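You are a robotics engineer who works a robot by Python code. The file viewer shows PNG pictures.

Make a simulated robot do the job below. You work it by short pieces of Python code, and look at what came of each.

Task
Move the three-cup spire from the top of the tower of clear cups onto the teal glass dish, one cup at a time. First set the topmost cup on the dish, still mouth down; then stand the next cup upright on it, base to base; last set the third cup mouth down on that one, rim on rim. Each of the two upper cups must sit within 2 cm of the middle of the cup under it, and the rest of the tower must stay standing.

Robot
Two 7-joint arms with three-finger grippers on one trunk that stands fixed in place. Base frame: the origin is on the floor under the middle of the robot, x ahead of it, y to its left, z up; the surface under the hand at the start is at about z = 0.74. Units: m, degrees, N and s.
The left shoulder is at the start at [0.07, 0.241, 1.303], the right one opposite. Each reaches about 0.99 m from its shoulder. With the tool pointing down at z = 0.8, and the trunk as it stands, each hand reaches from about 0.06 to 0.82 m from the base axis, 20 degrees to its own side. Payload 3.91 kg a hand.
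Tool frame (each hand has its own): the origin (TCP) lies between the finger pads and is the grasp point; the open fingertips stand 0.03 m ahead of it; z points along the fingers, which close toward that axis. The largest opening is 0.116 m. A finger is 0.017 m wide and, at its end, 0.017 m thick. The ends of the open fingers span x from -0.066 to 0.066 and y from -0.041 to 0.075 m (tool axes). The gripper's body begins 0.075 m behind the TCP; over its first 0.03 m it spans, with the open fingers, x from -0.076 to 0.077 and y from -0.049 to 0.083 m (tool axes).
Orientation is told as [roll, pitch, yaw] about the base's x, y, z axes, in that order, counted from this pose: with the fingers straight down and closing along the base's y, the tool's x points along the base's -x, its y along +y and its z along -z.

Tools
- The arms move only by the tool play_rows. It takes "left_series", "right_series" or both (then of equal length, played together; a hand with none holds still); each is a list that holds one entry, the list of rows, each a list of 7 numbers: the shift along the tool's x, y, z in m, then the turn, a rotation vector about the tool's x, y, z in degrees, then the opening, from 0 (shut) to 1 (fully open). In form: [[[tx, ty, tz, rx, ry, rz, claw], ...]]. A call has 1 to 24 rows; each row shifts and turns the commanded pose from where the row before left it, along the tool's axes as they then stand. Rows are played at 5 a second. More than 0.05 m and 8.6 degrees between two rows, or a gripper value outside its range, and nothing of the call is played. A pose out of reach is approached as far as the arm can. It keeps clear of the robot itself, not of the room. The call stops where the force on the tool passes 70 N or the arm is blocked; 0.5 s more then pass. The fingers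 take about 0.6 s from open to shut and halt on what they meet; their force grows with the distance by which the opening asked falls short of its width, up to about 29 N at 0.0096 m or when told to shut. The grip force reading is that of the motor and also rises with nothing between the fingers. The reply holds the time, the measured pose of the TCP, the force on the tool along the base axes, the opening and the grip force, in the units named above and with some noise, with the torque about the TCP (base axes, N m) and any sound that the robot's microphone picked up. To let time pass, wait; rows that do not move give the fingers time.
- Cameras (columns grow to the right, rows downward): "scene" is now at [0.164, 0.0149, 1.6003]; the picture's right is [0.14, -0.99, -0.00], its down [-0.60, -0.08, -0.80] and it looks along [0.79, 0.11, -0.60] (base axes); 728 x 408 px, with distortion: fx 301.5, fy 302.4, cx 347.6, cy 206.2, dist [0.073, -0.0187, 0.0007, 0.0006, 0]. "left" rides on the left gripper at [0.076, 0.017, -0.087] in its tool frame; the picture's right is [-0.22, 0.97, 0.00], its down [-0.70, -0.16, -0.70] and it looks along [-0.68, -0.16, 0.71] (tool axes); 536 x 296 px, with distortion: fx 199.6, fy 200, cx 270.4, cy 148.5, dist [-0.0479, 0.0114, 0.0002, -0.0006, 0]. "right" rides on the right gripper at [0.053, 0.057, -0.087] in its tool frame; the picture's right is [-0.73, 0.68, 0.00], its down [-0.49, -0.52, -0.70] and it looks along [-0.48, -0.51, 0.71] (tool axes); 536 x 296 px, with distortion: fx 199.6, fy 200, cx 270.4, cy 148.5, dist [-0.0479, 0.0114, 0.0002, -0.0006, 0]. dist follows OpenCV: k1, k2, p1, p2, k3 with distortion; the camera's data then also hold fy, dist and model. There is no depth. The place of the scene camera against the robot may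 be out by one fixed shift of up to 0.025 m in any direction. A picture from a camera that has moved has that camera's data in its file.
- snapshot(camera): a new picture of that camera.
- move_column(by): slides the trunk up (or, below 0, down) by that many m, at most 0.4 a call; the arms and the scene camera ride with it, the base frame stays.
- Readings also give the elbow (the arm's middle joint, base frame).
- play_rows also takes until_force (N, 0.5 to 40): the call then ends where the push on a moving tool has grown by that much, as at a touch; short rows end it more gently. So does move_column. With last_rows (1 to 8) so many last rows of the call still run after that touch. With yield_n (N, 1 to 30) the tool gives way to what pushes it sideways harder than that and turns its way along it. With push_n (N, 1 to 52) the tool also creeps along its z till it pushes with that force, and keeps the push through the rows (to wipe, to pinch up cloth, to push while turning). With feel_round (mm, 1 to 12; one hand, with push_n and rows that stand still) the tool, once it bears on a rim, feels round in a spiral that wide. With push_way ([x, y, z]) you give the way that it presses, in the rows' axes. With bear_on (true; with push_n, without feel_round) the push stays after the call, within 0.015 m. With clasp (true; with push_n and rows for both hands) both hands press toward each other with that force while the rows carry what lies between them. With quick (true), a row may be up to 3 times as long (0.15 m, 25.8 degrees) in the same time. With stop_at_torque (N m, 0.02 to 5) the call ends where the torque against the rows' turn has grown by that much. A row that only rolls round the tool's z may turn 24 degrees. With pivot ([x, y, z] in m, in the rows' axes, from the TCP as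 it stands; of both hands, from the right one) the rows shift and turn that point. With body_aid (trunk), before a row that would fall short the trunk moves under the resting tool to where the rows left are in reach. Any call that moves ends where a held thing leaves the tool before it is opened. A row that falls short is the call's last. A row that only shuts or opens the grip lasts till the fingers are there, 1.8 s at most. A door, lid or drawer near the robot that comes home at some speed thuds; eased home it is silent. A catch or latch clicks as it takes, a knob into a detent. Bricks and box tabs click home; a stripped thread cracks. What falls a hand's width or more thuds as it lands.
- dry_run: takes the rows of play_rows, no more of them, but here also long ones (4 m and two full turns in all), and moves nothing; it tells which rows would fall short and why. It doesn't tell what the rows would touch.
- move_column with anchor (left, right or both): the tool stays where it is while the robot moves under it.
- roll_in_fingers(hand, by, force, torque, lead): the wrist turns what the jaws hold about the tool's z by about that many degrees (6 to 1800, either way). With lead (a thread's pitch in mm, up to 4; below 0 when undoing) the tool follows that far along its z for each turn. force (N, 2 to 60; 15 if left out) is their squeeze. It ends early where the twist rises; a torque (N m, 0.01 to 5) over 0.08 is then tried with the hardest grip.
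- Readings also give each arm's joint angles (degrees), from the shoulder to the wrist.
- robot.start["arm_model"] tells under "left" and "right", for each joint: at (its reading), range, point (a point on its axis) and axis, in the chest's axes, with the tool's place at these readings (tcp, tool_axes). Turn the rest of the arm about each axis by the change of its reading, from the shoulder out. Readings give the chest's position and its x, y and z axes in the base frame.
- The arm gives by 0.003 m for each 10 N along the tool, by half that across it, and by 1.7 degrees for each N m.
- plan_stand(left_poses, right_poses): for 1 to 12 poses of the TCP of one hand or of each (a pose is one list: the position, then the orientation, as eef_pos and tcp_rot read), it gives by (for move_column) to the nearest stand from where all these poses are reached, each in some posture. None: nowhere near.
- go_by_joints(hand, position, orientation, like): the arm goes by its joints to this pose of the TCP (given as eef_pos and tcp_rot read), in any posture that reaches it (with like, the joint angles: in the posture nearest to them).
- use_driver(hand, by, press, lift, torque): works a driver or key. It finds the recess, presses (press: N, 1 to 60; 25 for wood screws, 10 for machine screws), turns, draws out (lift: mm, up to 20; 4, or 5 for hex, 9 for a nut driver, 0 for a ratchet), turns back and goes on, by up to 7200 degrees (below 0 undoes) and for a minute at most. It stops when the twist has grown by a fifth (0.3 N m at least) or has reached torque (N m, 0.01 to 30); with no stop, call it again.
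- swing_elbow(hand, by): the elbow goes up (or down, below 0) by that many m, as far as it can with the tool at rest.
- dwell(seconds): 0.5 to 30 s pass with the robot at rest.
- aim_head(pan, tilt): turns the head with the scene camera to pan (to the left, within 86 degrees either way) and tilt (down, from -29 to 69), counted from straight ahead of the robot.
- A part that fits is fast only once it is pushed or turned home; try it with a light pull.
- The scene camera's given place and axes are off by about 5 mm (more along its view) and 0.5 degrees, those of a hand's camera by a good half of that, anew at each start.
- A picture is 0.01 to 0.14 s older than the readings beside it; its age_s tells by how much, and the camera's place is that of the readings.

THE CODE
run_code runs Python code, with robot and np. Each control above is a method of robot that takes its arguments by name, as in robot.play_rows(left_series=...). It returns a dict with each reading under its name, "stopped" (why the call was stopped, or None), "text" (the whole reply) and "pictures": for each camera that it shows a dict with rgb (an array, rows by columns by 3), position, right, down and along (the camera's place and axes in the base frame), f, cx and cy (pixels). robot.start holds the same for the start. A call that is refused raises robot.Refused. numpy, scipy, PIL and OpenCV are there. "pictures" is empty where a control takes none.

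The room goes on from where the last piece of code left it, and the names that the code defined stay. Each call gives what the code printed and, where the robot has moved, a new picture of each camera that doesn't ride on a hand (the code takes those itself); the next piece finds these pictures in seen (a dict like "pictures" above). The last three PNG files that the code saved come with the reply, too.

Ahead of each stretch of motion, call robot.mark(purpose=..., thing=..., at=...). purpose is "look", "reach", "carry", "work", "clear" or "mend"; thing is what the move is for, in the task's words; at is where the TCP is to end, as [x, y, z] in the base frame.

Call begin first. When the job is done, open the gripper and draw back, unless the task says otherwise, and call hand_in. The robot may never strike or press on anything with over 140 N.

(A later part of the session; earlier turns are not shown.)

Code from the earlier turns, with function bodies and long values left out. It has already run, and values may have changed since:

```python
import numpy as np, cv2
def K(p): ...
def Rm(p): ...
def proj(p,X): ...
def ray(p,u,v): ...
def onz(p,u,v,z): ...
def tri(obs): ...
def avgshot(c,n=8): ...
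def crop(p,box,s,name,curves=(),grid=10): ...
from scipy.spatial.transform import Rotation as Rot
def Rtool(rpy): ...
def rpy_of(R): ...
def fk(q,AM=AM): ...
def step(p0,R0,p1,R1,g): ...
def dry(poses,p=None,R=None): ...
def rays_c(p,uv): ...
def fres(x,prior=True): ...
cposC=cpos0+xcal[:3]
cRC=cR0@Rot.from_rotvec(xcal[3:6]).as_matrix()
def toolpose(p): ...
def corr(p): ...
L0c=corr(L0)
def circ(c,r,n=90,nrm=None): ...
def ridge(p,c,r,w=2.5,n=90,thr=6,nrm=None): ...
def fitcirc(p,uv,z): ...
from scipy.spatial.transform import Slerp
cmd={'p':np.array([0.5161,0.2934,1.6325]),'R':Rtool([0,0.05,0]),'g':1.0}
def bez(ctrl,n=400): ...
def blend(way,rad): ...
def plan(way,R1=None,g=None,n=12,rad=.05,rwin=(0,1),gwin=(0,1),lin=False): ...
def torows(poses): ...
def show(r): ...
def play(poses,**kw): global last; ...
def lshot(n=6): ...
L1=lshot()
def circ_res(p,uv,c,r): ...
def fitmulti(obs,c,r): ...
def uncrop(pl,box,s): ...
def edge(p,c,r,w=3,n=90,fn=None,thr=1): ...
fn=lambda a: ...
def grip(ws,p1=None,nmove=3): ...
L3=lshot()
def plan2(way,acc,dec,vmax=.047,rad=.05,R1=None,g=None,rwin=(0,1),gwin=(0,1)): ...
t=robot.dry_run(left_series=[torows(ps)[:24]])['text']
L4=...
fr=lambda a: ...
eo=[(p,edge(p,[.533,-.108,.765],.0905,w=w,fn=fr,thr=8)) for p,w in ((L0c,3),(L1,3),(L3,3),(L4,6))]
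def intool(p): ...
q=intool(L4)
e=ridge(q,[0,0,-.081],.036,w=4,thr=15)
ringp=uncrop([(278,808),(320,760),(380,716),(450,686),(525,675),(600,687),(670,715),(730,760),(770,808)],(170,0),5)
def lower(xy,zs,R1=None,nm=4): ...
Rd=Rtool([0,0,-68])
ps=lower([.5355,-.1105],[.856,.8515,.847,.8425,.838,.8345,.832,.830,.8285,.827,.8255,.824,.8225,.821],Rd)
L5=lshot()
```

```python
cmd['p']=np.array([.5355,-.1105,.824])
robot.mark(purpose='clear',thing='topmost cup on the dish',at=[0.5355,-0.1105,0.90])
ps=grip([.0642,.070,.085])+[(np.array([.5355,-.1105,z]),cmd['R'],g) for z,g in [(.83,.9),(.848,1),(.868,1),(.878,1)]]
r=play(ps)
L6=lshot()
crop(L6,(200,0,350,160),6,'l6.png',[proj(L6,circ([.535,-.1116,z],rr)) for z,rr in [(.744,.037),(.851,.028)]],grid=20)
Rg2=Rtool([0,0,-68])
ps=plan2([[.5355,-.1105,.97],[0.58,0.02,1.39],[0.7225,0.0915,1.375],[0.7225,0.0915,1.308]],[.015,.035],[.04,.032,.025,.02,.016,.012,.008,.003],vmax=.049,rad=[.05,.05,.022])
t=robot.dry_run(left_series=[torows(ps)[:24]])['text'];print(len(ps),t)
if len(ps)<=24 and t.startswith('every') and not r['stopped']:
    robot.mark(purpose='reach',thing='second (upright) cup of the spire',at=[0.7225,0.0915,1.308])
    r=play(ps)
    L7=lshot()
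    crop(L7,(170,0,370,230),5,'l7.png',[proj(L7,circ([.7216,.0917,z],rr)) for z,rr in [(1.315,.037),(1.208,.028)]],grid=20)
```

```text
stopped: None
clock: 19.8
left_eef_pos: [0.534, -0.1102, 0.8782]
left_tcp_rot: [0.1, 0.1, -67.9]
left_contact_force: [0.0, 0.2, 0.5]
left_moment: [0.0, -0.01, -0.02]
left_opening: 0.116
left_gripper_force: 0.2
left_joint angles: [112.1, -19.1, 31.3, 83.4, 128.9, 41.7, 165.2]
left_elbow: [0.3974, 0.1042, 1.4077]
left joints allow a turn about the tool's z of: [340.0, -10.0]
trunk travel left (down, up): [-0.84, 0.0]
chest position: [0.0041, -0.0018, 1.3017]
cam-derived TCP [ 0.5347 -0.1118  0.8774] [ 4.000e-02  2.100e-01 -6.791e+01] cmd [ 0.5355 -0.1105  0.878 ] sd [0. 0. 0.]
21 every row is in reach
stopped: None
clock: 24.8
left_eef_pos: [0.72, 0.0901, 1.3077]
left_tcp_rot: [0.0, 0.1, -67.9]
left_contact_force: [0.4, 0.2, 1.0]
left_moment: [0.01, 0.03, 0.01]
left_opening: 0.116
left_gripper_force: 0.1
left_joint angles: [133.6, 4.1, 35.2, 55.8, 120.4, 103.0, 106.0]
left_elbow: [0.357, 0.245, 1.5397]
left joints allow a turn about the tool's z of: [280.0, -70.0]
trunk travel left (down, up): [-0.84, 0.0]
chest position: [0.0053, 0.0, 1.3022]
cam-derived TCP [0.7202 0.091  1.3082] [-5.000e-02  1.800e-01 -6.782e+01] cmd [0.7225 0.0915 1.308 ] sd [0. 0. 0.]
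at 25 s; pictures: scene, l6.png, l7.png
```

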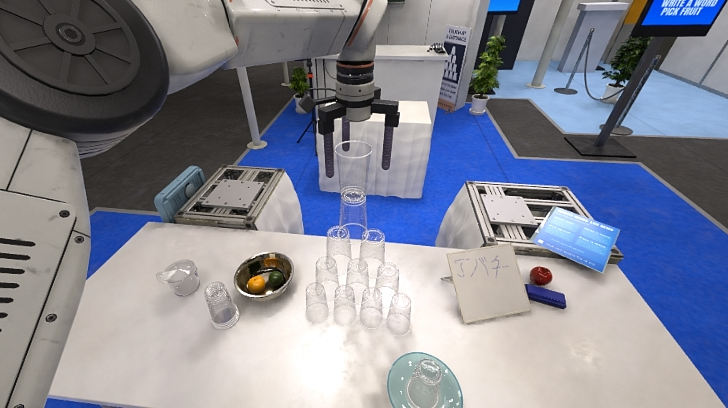

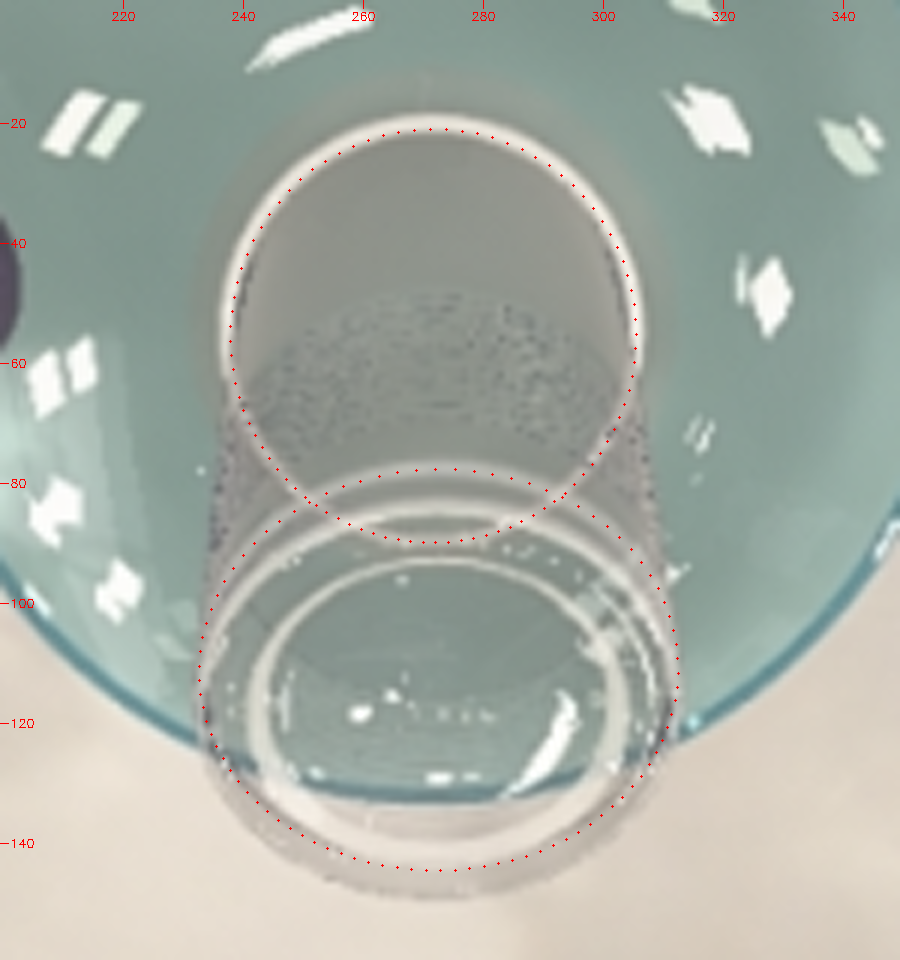

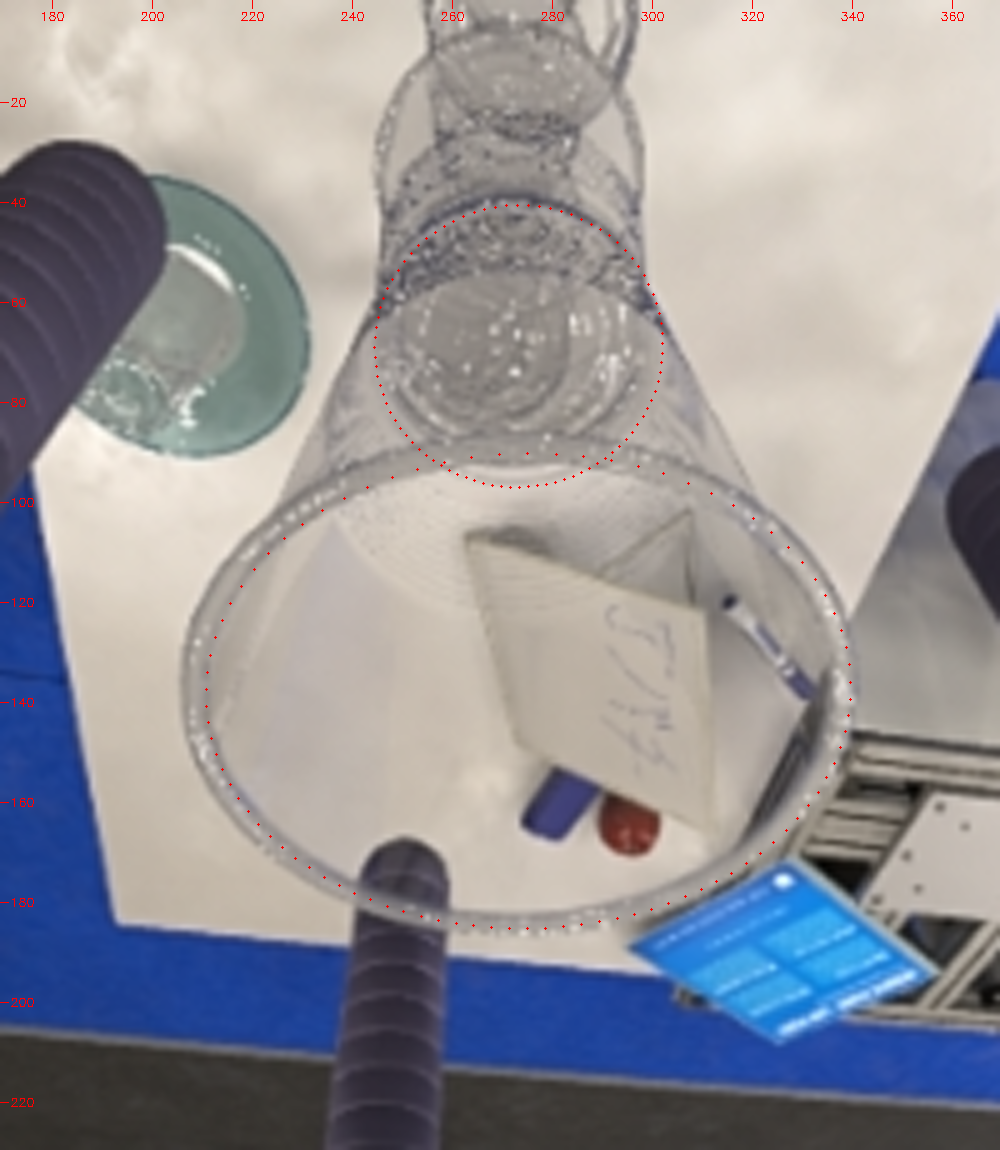

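```python
rim7=uncrop([(193,690),(201,620),(235,562),(290,516),(360,478),(440,457),(525,450),(610,458),(690,482),(760,523),(815,585),(840,650),(843,712),(826,775),(780,838),(715,885),(640,912),(530,924),(440,919),(350,898),(280,858),(225,805),(200,750)],(170,0),5)
q=intool(L7)
for z in (.004,.005,.006,.007,.008):print(z,fitcirc(q,rim7,z)[0].round(4))
for z in (1.313,1.314,1.315):print(z,fitcirc(L7,rim7,z)[0].round(4))
e6=ridge(L6,[.535,-.1116,.744],.037,w=3,thr=15)
for z in (.743,.744,.745,.746):print(z,fitcirc(L6,e6,z)[0].round(4))
```

```text
0.004 [ 0.0024 -0.0001  0.0389]
0.005 [0.0014 0.0001 0.0385]
0.006 [0.0004 0.0003 0.038 ]
0.007 [-0.0005  0.0005  0.0376]
0.008 [-0.0015  0.0007  0.0371]
1.313 [0.7208 0.0896 0.0385]
1.314 [0.7207 0.0905 0.0381]
1.315 [0.7205 0.0915 0.0376]
0.743 [ 0.5347 -0.1115  0.0374]
0.744 [ 0.5346 -0.1111  0.0373]
0.745 [ 0.5346 -0.1108  0.0371]
0.746 [ 0.5345 -0.1104  0.0369]
at 25 s; pictures: none, as the robot has not moved
```

```python
r=play(grip([.102,.09,.0832,.080,.0768,.0736],cmd['p']+[.0003,.0007,0],2))
L8=lshot()
crop(L8,(170,0,370,230),5,'l.png',[proj(intool(L8),circ([0,0,z],rr)) for z,rr in [(.0073,.0374),(-.1,.028)]],grid=20)
```

```text
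stopped: None
clock: 27.2
left_eef_pos: [0.7195, 0.0915, 1.3096]
left_tcp_rot: [0.0, -0.2, -68.0]
left_contact_force: [-0.1, -0.4, 0.6]
left_mean force: [-0.09, 0.11, -0.16]
left_moment: [0.02, 0.02, -0.01]
left_opening: 0.0758
left_gripper_force: 6.4
left_joint angles: [133.8, 4.3, 35.3, 56.2, 120.4, 102.8, 106.1]
left_elbow: [0.3525, 0.2496, 1.5359]
left joints allow a turn about the tool's z of: [280.0, -70.0]
trunk travel left (down, up): [-0.84, 0.0]
chest position: [0.0051, 0.0001, 1.3022]
cam-derived TCP [0.7193 0.0904 1.3092] [  0.13  -0.   -67.92] cmd [0.7228 0.0922 1.308 ] sd [0. 0. 0.]
at 27 s; pictures: scene, l.png
```

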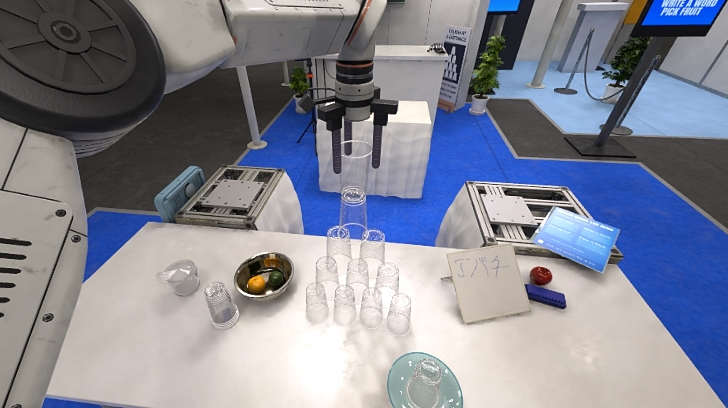

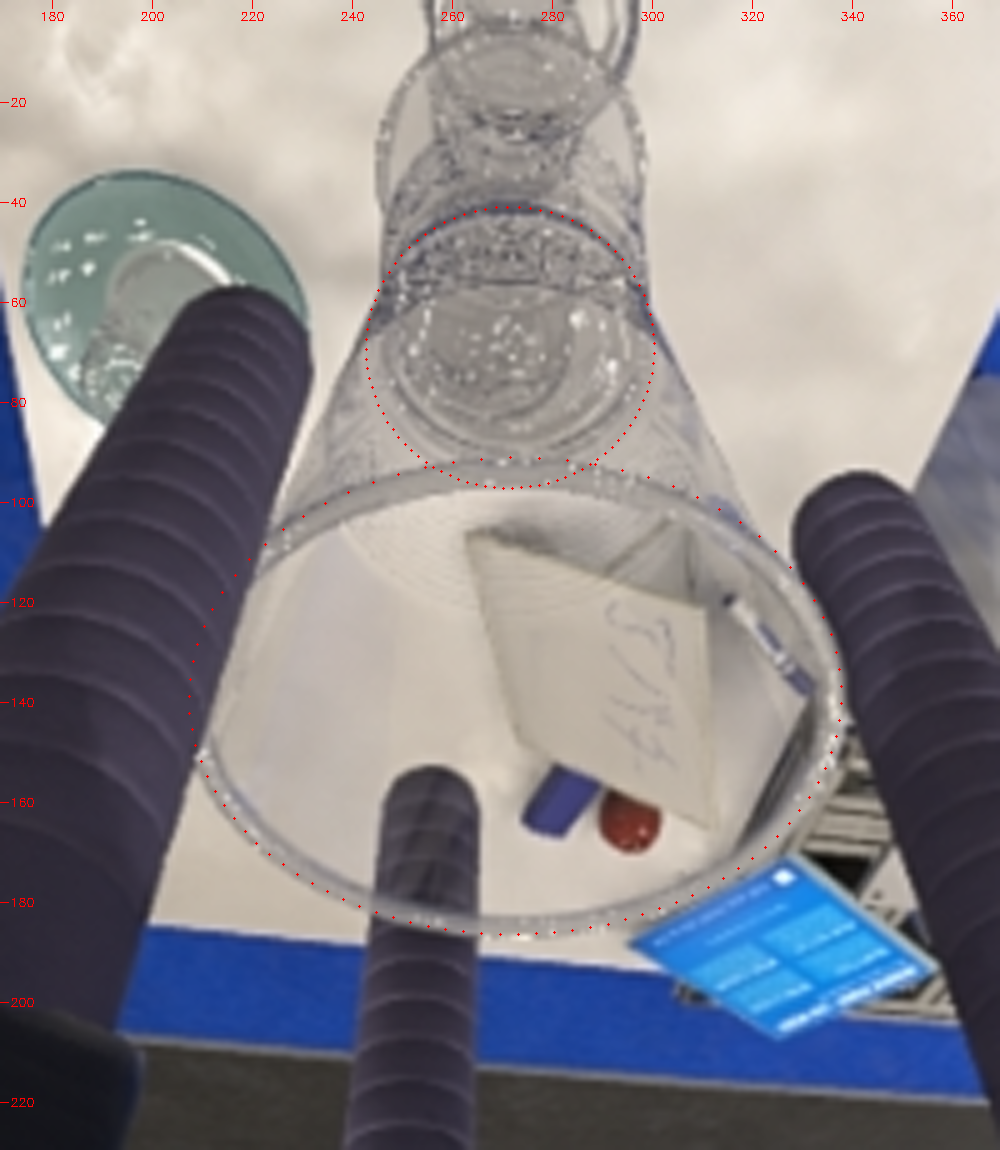

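```python
ps=plan2([[0.7228,0.0922,1.338],[0.585,-0.01,1.345],[0.5355,-0.1105,1.12],[0.5355,-0.1105,0.982]],[.004,.008,.012,.018,.028,.038],[.034,.024,.012,.004],vmax=.044,rad=[.012,.07,.08])
t=robot.dry_run(left_series=[torows(ps)[:24]])['text'];print(len(ps),t)
if len(ps)<=24 and t.startswith('every'):
    robot.mark(purpose='carry',thing='second cup, upright, base to base onto the first cup',at=[0.5355,-0.1105,0.965])
    r=play(ps)
    L9=lshot()
    crop(L9,(190,0,350,200),6,'l.png',[proj(intool(L9),circ([0,0,z],rr)) for z,rr in [(.0073,.0374),(-.1,.028)]]+[proj(L9,circ([.5347,-.1113,.7435],.0373))],grid=20)
```

```text
19 every row is in reach
stopped: None
clock: 32.0
left_eef_pos: [0.5342, -0.1106, 0.9831]
left_tcp_rot: [0.1, 0.0, -67.9]
left_contact_force: [-0.6, -0.4, -1.0]
left_moment: [-0.01, 0.0, -0.01]
left_opening: 0.0748
left_gripper_force: 5.8
left_joint angles: [124.1, -14.2, 37.8, 89.7, 130.6, 49.4, 161.0]
left_elbow: [0.3752, 0.1307, 1.4775]
left joints allow a turn about the tool's z of: [340.0, -10.0]
trunk travel left (down, up): [-0.84, 0.0]
chest position: [0.0051, -0.0025, 1.3026]
cam-derived TCP [ 0.5338 -0.1112  0.9838] [-2.000e-02 -3.000e-02 -6.788e+01] cmd [ 0.5355 -0.1105  0.982 ] sd [0. 0. 0.]
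at 32 s; pictures: scene, l.png
```

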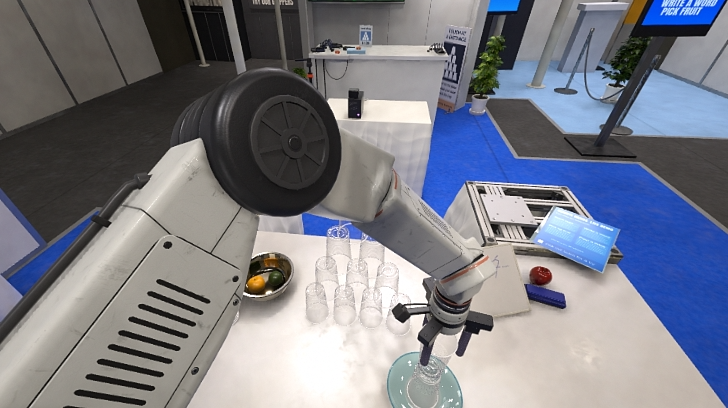

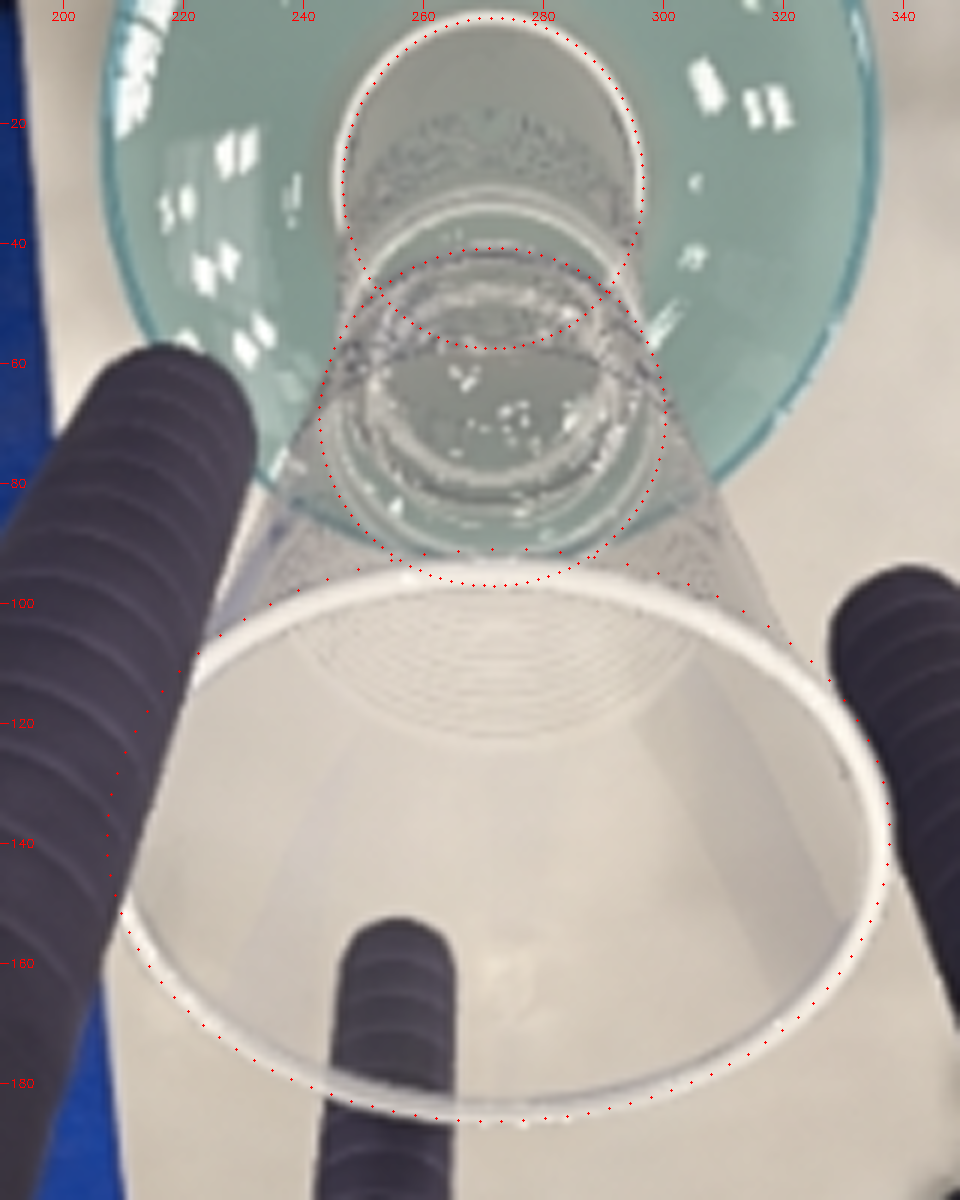

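```python
q=intool(L9)
e=ridge(q,[0.0005,0,.0073],.0365,w=4,thr=8);e=e[(e[:,0]>224)|(e[:,1]>152)];e=e[~((e[:,0]>240)&(e[:,0]<268)&(e[:,1]>170))]
for z in (.005,.006,.007,.008):print(z,fitcirc(q,e,z))
e9=ridge(L9,[.5347,-.1113,.7435],.0373,w=2.5,thr=15);e9=e9[e9[:,1]<40]
for z in (.742,.744,.746):print(z,fitcirc(L9,e9,z)[0].round(4),fitcirc(q,e9,z-L9['T'][2])[0].round(4))
print(fitmulti([(L6,e6),(L9,e9)],[.535,-.111,.744],.037))
crop(L9,(230,0,315,110),11,'l.png',[proj(L9,circ([.5347,-.1113,.851],.028))],grid=20)
S9=avgshot('scene');crop(S9,(385,310,485,408),10,'s.png')
```

```text
0.005 (array([ 0.00347735, -0.00049046,  0.03741019]), np.float64(0.0003066034558750798), 70)
0.006 (array([ 0.00249115, -0.00028111,  0.03697134]), np.float64(0.0003032623775848335), 70)
0.007 (array([ 1.50496289e-03, -7.17478347e-05,  3.65324846e-02]), np.float64(0.00029991766856916555), 70)
0.008 (array([0.00051878, 0.00013762, 0.03609363]), np.float64(0.0002965693218488323), 70)
0.742 [ 0.5337 -0.1121  0.0378] [ 0.0007 -0.0003  0.0378]
0.744 [ 0.5336 -0.1116  0.0376] [ 0.0002 -0.0002  0.0376]
0.746 [ 0.5336 -0.1111  0.0373] [-0.0003 -0.0001  0.0373]
(array([ 0.5344, -0.1116,  0.7429,  0.0375]), np.float64(0.26))
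at 32 s; pictures: l.png, s.png
```

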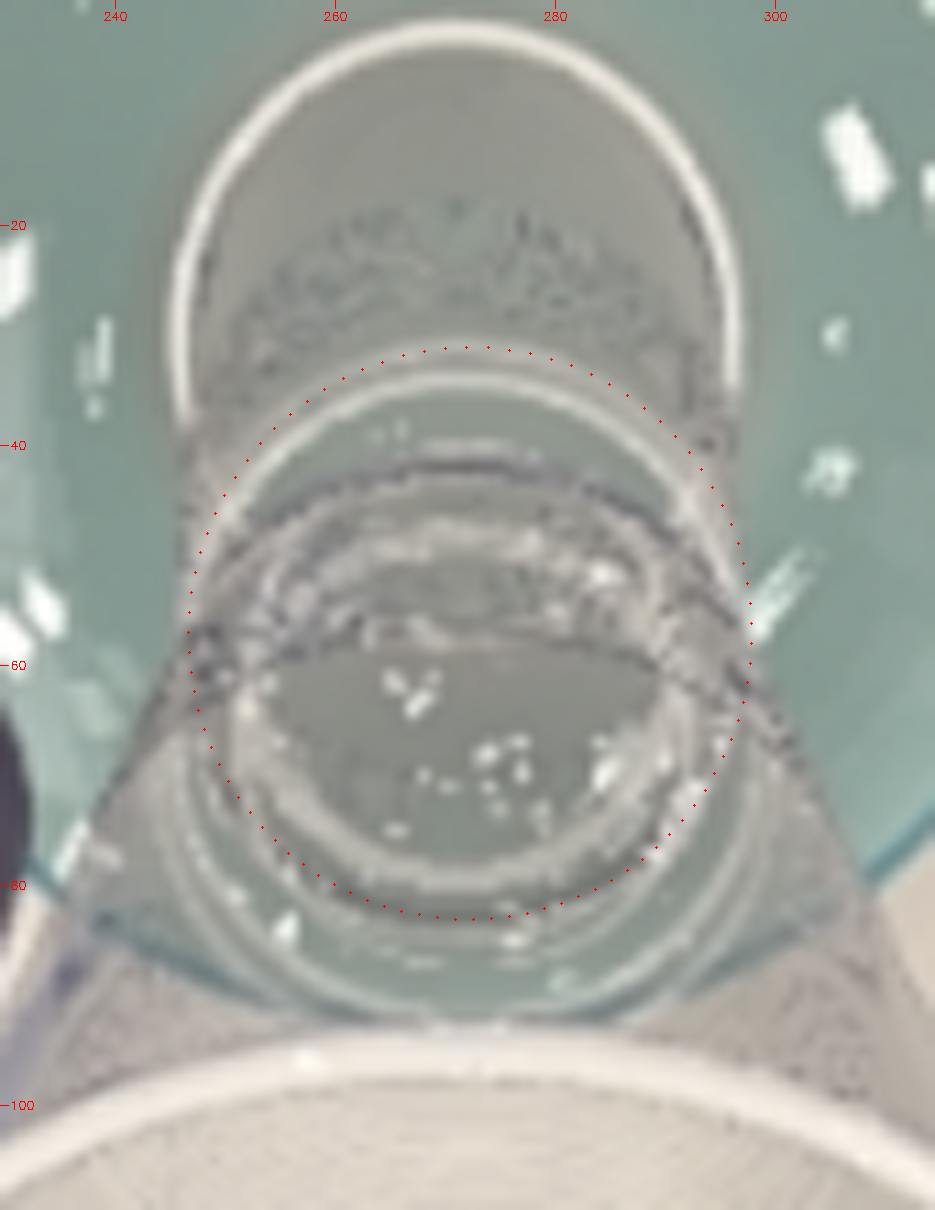

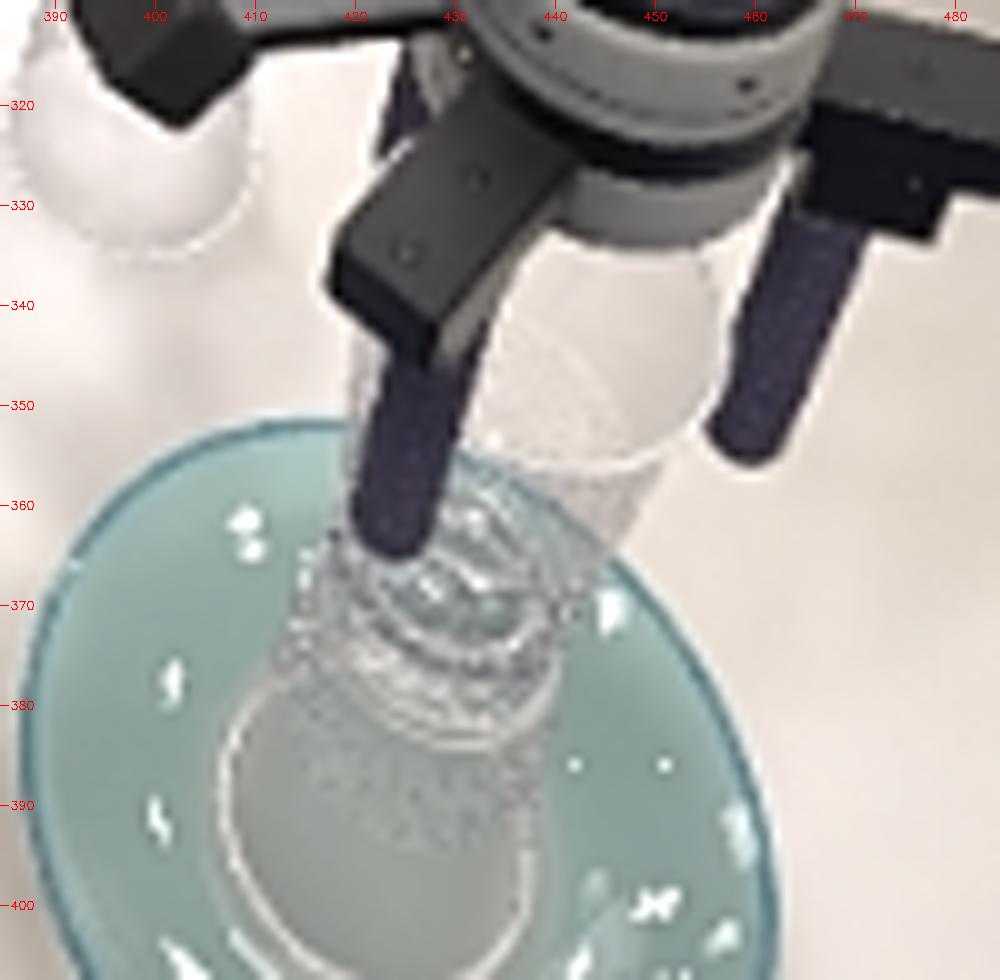

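```python
ps=lower([.5355,-.1105],[.978,.974,.971,.9685,.967,.9655,.964,.9628,.9616,.9604,.9592,.958])
r=play(ps,until_force=2)
L10=lshot()
crop(L10,(190,0,350,200),6,'l.png',[proj(intool(L10),circ([0,0,z],rr)) for z,rr in [(.008,.0362),(-.1,.028)]]+[proj(L10,circ([.5344,-.1114,.7435],.0373))],grid=20)
```

```text
stopped: stopped in row 8 (left hand): the force on the tool changed by as much as was asked; the commanded pose now lies on the row's line, as far along as the tool got
clock: 34.1
left_eef_pos: [0.5342, -0.1102, 0.967]
left_tcp_rot: [0.0, 0.0, -67.9]
left_contact_force: [-0.1, 1.0, 1.0]
left_moment: [-0.02, 0.02, 0.0]
left_opening: 0.0748
left_gripper_force: 5.5
left_joint angles: [122.4, -14.9, 37.0, 89.2, 130.1, 48.0, 162.0]
left_elbow: [0.3821, 0.1281, 1.4697]
left joints allow a turn about the tool's z of: [340.0, -10.0]
trunk travel left (down, up): [-0.839, 0.001]
chest position: [0.0052, -0.0025, 1.3025]
stopped in row 8 (left hand): the force on the tool changed by as much as was asked; the commanded pose now lies on the row's line, as far along as the tool got
cam-derived TCP [ 0.5338 -0.1111  0.9667] [ 2.000e-02 -1.000e-02 -6.786e+01] cmd [ 0.5342 -0.1102  0.967 ] sd [0. 0. 0.]
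at 34 s; pictures: scene, l.png
```

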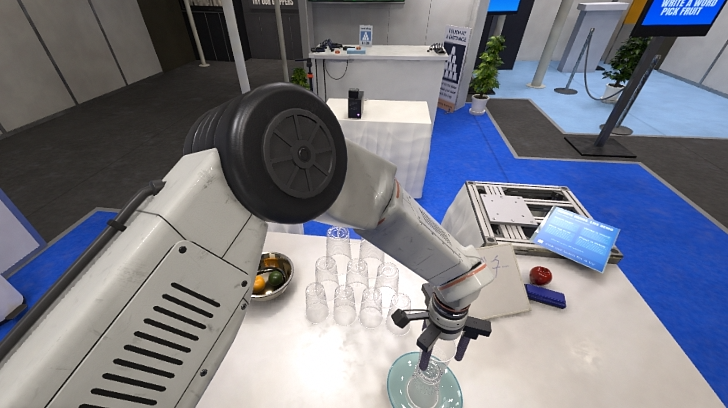

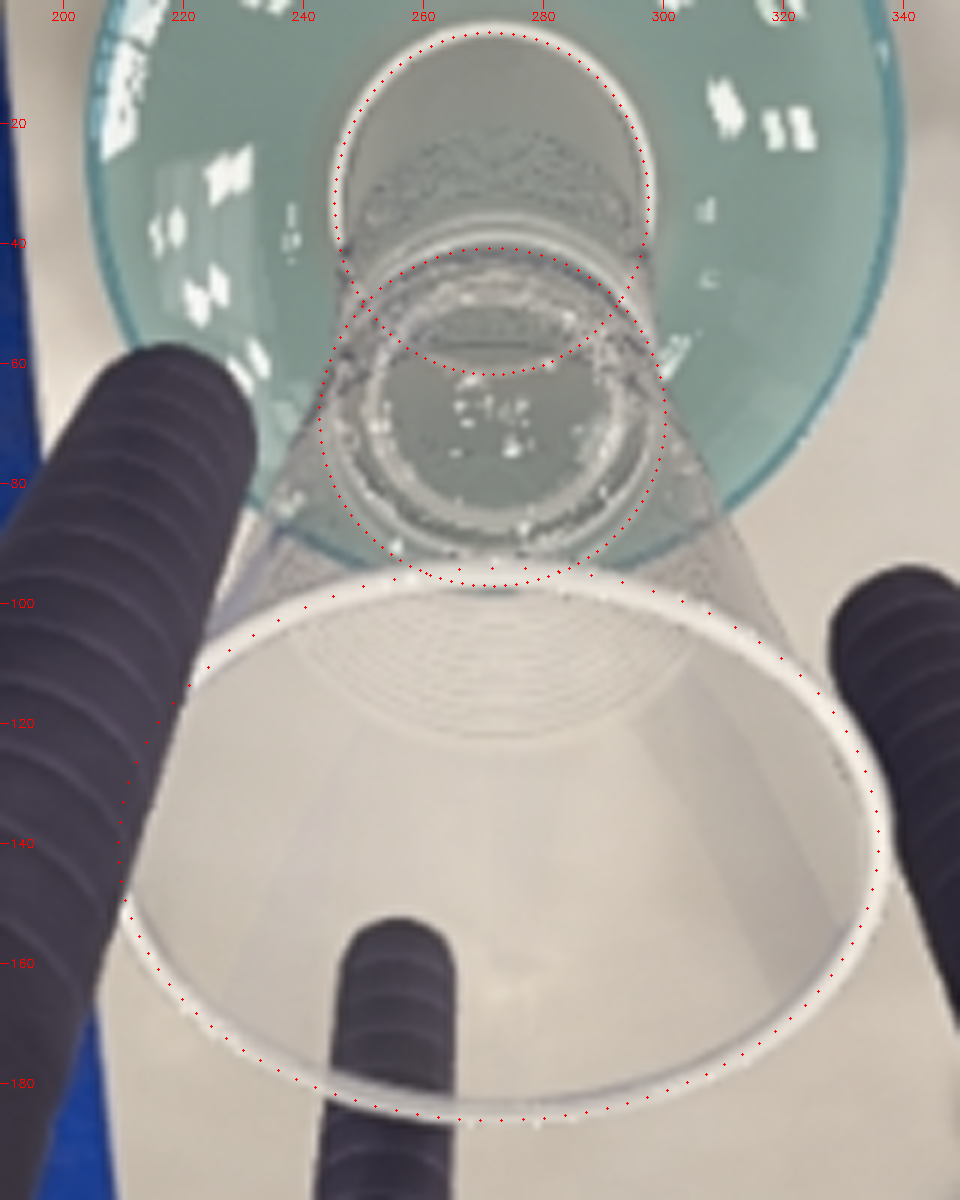

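```python
cmd['p']=np.array([.5355,-.1105,.9652])
robot.mark(purpose='clear',thing='second cup on the first',at=[0.5355,-0.1105,1.02])
ps=grip([.0768,.080,.088,.104])+[(np.array([.5355,-.1105,z]),cmd['R'],g) for z,g in [(.972,1),(.99,1),(1.01,1),(1.02,1)]]
r=play(ps)
L11=lshot()
crop(L11,(200,0,350,160),6,'l6.png',[proj(L11,circ([.5342,-.1113,z],rr)) for z,rr in [(.744,.037),(.973,.0368)]],grid=20)
ps=plan2([[.5355,-.1105,1.07],[0.59,0.0,1.275],[0.7230,0.0915,1.262],[0.7230,0.0915,1.167]],[.015,.032],[.036,.03,.025,.02,.016,.012,.008,.003],vmax=.044,rad=[.04,.06,.022])
t=robot.dry_run(left_series=[torows(ps)[:24]])['text'];print(len(ps),t)
if len(ps)<=24 and t.startswith('every') and not r['stopped']:
    robot.mark(purpose='reach',thing='third cup of the spire',at=[0.723,0.0915,1.167])
    r=play(ps)
    L12=lshot()
    crop(L12,(170,0,370,230),5,'l7.png',[proj(intool(L12),circ([0,0,z],rr)) for z,rr in [(-.081,.0371),(.0255,.028)]],grid=20)
```

```text
stopped: None
clock: 36.3
left_eef_pos: [0.5345, -0.1108, 1.0218]
left_tcp_rot: [0.0, 0.2, -67.9]
left_contact_force: [0.0, 0.1, 0.7]
left_moment: [0.01, -0.03, -0.02]
left_opening: 0.116
left_gripper_force: 0.1
left_joint angles: [127.6, -12.1, 40.3, 90.7, 130.5, 53.7, 159.0]
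left_elbow: [0.366, 0.1422, 1.4998]
left joints allow a turn about the tool's z of: [340.0, -20.0]
trunk travel left (down, up): [-0.839, 0.001]
chest position: [0.005, -0.0024, 1.3025]
cam-derived TCP [ 0.5337 -0.1114  1.0211] [-6.000e-02  2.600e-01 -6.791e+01] cmd [ 0.5355 -0.1105  1.02  ] sd [0. 0. 0.]
18 every row is in reach
stopped: None
clock: 40.3
left_eef_pos: [0.7217, 0.0915, 1.1671]
left_tcp_rot: [0.1, 0.0, -67.8]
left_contact_force: [0.4, -0.5, 0.0]
left_moment: [0.03, 0.01, 0.0]
left_opening: 0.116
left_gripper_force: 0.1
left_joint angles: [127.0, 6.5, 34.4, 67.1, 123.3, 83.0, 118.4]
left_elbow: [0.3807, 0.2648, 1.5022]
left joints allow a turn about the tool's z of: [290.0, -60.0]
trunk travel left (down, up): [-0.839, 0.001]
chest position: [0.0054, 0.0, 1.3009]
cam-derived TCP [0.7229 0.0908 1.1682] [  0.15   0.12 -68.  ] cmd [0.723  0.0915 1.167 ] sd [0. 0. 0.]
at 40 s; pictures: scene, l6.png, l7.png
```

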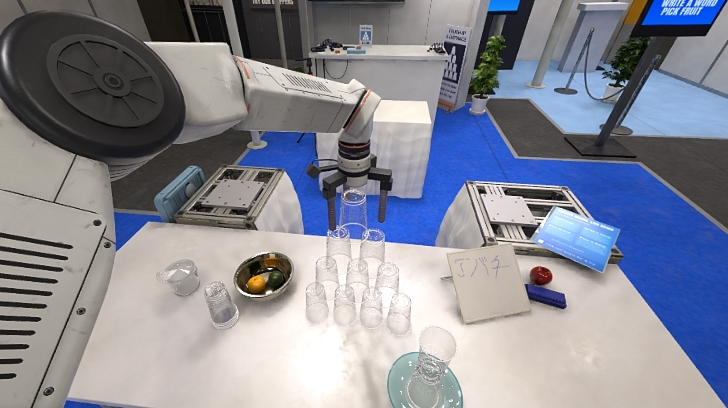

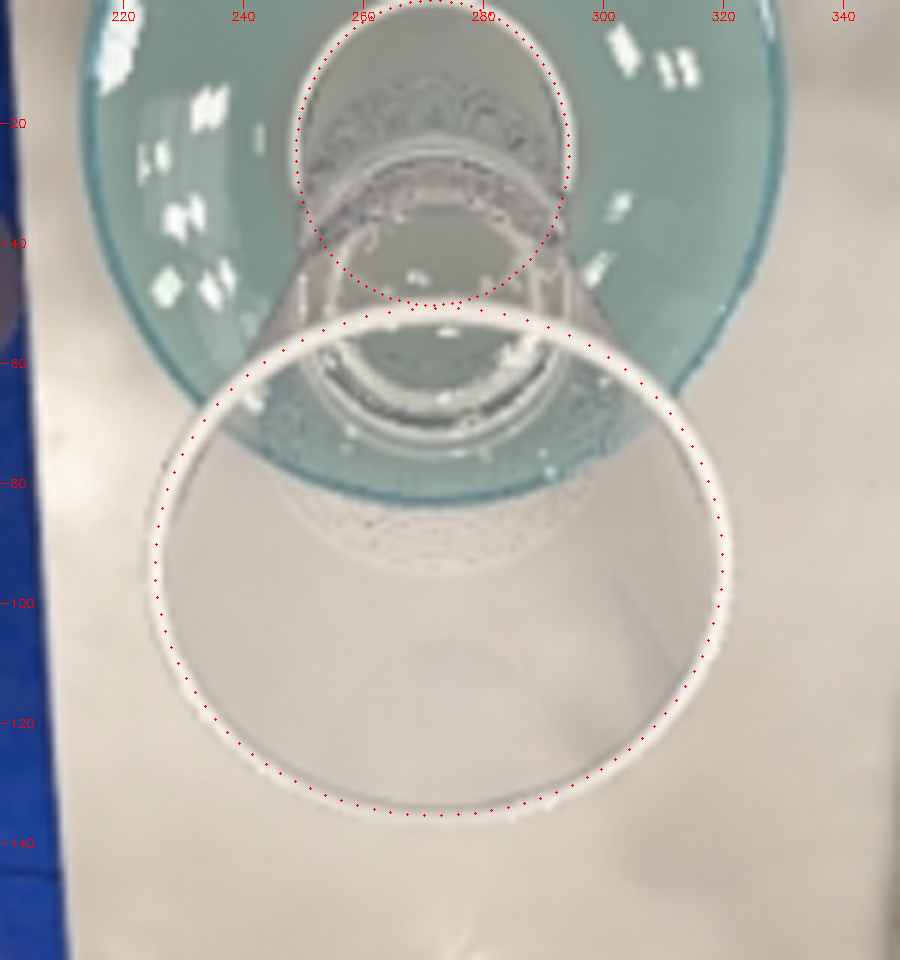

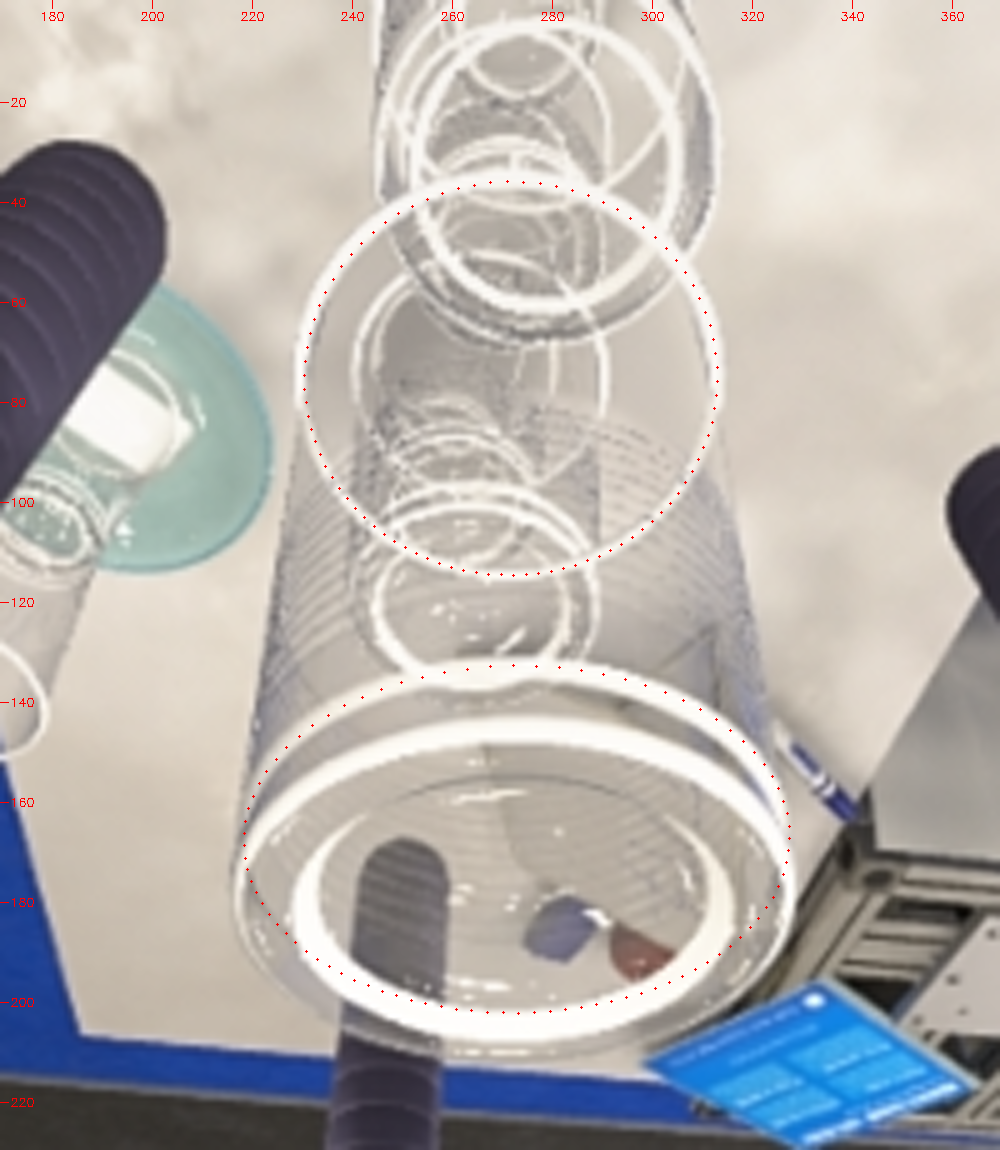

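```python
q=intool(L12);e=ridge(q,[0,0,-.081],.0371,w=3.5,thr=12)
for z in (-.080,-.081,-.082,-.083):print(z,fitcirc(q,e,z))
e11=ridge(L11,[.5342,-.1113,.973],.0368,w=3.5,thr=12)
for z in (.972,.973,.974,.975):print(z,fitcirc(L11,e11,z))
o=fitcirc(q,e,-.0815)[0][:2];d=Rot.from_euler('z',-68,degrees=True).apply([o[0],o[1],0]);print(d)
if np.linalg.norm(d)<.003:
    r=play(grip([.1,.085,.074,.070,.0667,.0634,.0600],cmd['p']+d,2))
    L13=lshot()
    crop(L13,(170,0,370,230),5,'l7.png',[proj(intool(L13),circ([0,0,z],rr)) for z,rr in [(-.081,.0371),(.0255,.028)]],grid=20)
```

```text
-0.08 (array([-0.00076531, -0.00020489,  0.03712324]), np.float64(0.00010938278551232), 85)
-0.081 (array([-0.00029683, -0.00030821,  0.03734127]), np.float64(0.00010987862590932512), 85)
-0.082 (array([ 0.00017165, -0.00041154,  0.03755931]), np.float64(0.00011039560805369691), 85)
-0.083 (array([ 0.00064012, -0.00051487,  0.03777734]), np.float64(0.000111017712377523), 85)
0.972 (array([ 0.53460391, -0.1126372 ,  0.03740445]), np.float64(5.996568348384454e-05), 82)
0.973 (array([ 0.53449783, -0.11204996,  0.0371366 ]), np.float64(5.9582185860131837e-05), 82)
0.974 (array([ 0.53439174, -0.11146273,  0.03686875]), np.float64(5.9197828701517546e-05), 82)
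0.975 (array([ 0.53428566, -0.11087549,  0.03660089]), np.float64(5.881296084249421e-05), 82)
[-3.57120004e-04 -7.67764416e-05  0.00000000e+00]
stopped: None
clock: 43.2
left_eef_pos: [0.7207, 0.0928, 1.1671]
left_tcp_rot: [0.2, 0.2, -68.0]
left_contact_force: [0.2, 0.7, 0.6]
left_mean force: [0.01, -0.05, -0.09]
left_moment: [0.02, 0.02, -0.02]
left_opening: 0.0615
left_gripper_force: 4.4
left_joint angles: [127.1, 6.7, 34.4, 67.4, 123.1, 82.8, 118.6]
left_elbow: [0.3832, 0.2655, 1.5043]
left joints allow a turn about the tool's z of: [290.0, -60.0]
trunk travel left (down, up): [-0.839, 0.001]
chest position: [0.0052, 0.0, 1.3009]
cam-derived TCP [0.7216 0.0909 1.1693] [  0.31   0.18 -68.06] cmd [0.7226 0.0914 1.167 ] sd [0. 0. 0.]
at 43 s; pictures: scene, l7.png
```

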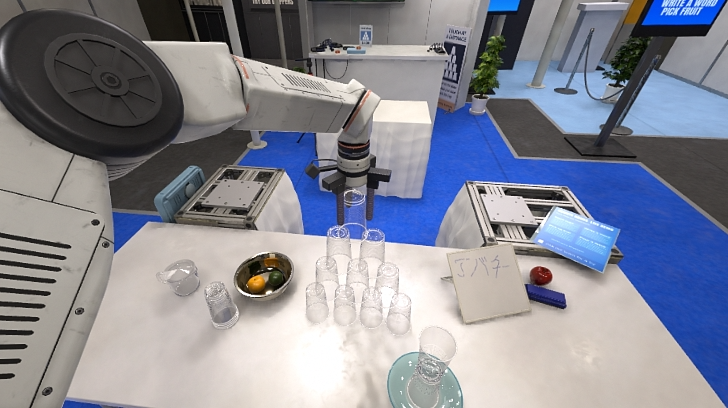

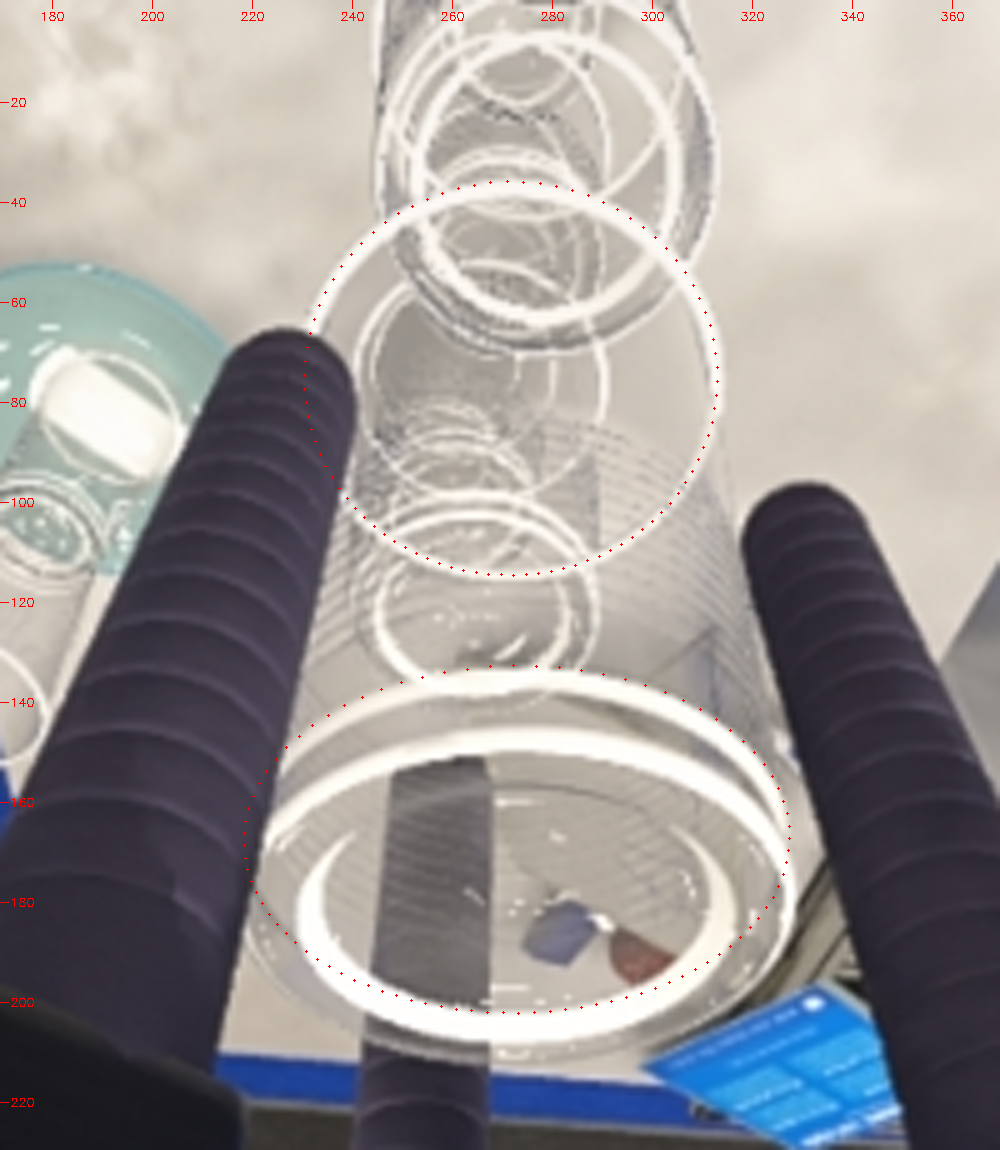

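```python
ps=plan2([[cmd['p'][0],cmd['p'][1],1.199],[0.5358,-0.1108,1.185],[0.5358,-0.1108,1.066]],[.004,.008,.012,.018,.026],[.028,.02,.011,.004],vmax=.036,rad=[.012,.06])
t=robot.dry_run(left_series=[torows(ps)[:24]])['text'];print(len(ps),t)
if len(ps)<=24 and t.startswith('every'):
    robot.mark(purpose='carry',thing='third cup, mouth down, rim on rim onto the second cup',at=[0.5358,-0.1108,1.055])
    r=play(ps)
    L14=lshot()
    crop(L14,(215,0,330,130),8,'l.png',[proj(L14,circ([.5345,-.1118,.9735],.037))],grid=20)
```

```text
17 every row is in reach
stopped: None
clock: 47.0
left_eef_pos: [0.5344, -0.1112, 1.0668]
left_tcp_rot: [-0.1, 0.1, -67.9]
left_contact_force: [0.4, 0.2, 0.2]
left_moment: [0.02, 0.01, 0.02]
left_opening: 0.0615
left_gripper_force: 4.4
left_joint angles: [131.4, -9.9, 42.8, 91.1, 130.5, 58.7, 156.5]
left_elbow: [0.3543, 0.1548, 1.5229]
left joints allow a turn about the tool's z of: [330.0, -20.0]
trunk travel left (down, up): [-0.839, 0.001]
chest position: [0.0054, -0.0023, 1.3019]
cam-derived TCP [ 0.5342 -0.1115  1.0669] [ -0.09   0.15 -68.05] cmd [ 0.5358 -0.1108  1.066 ] sd [0. 0. 0.]
at 47 s; pictures: scene, l.png
```

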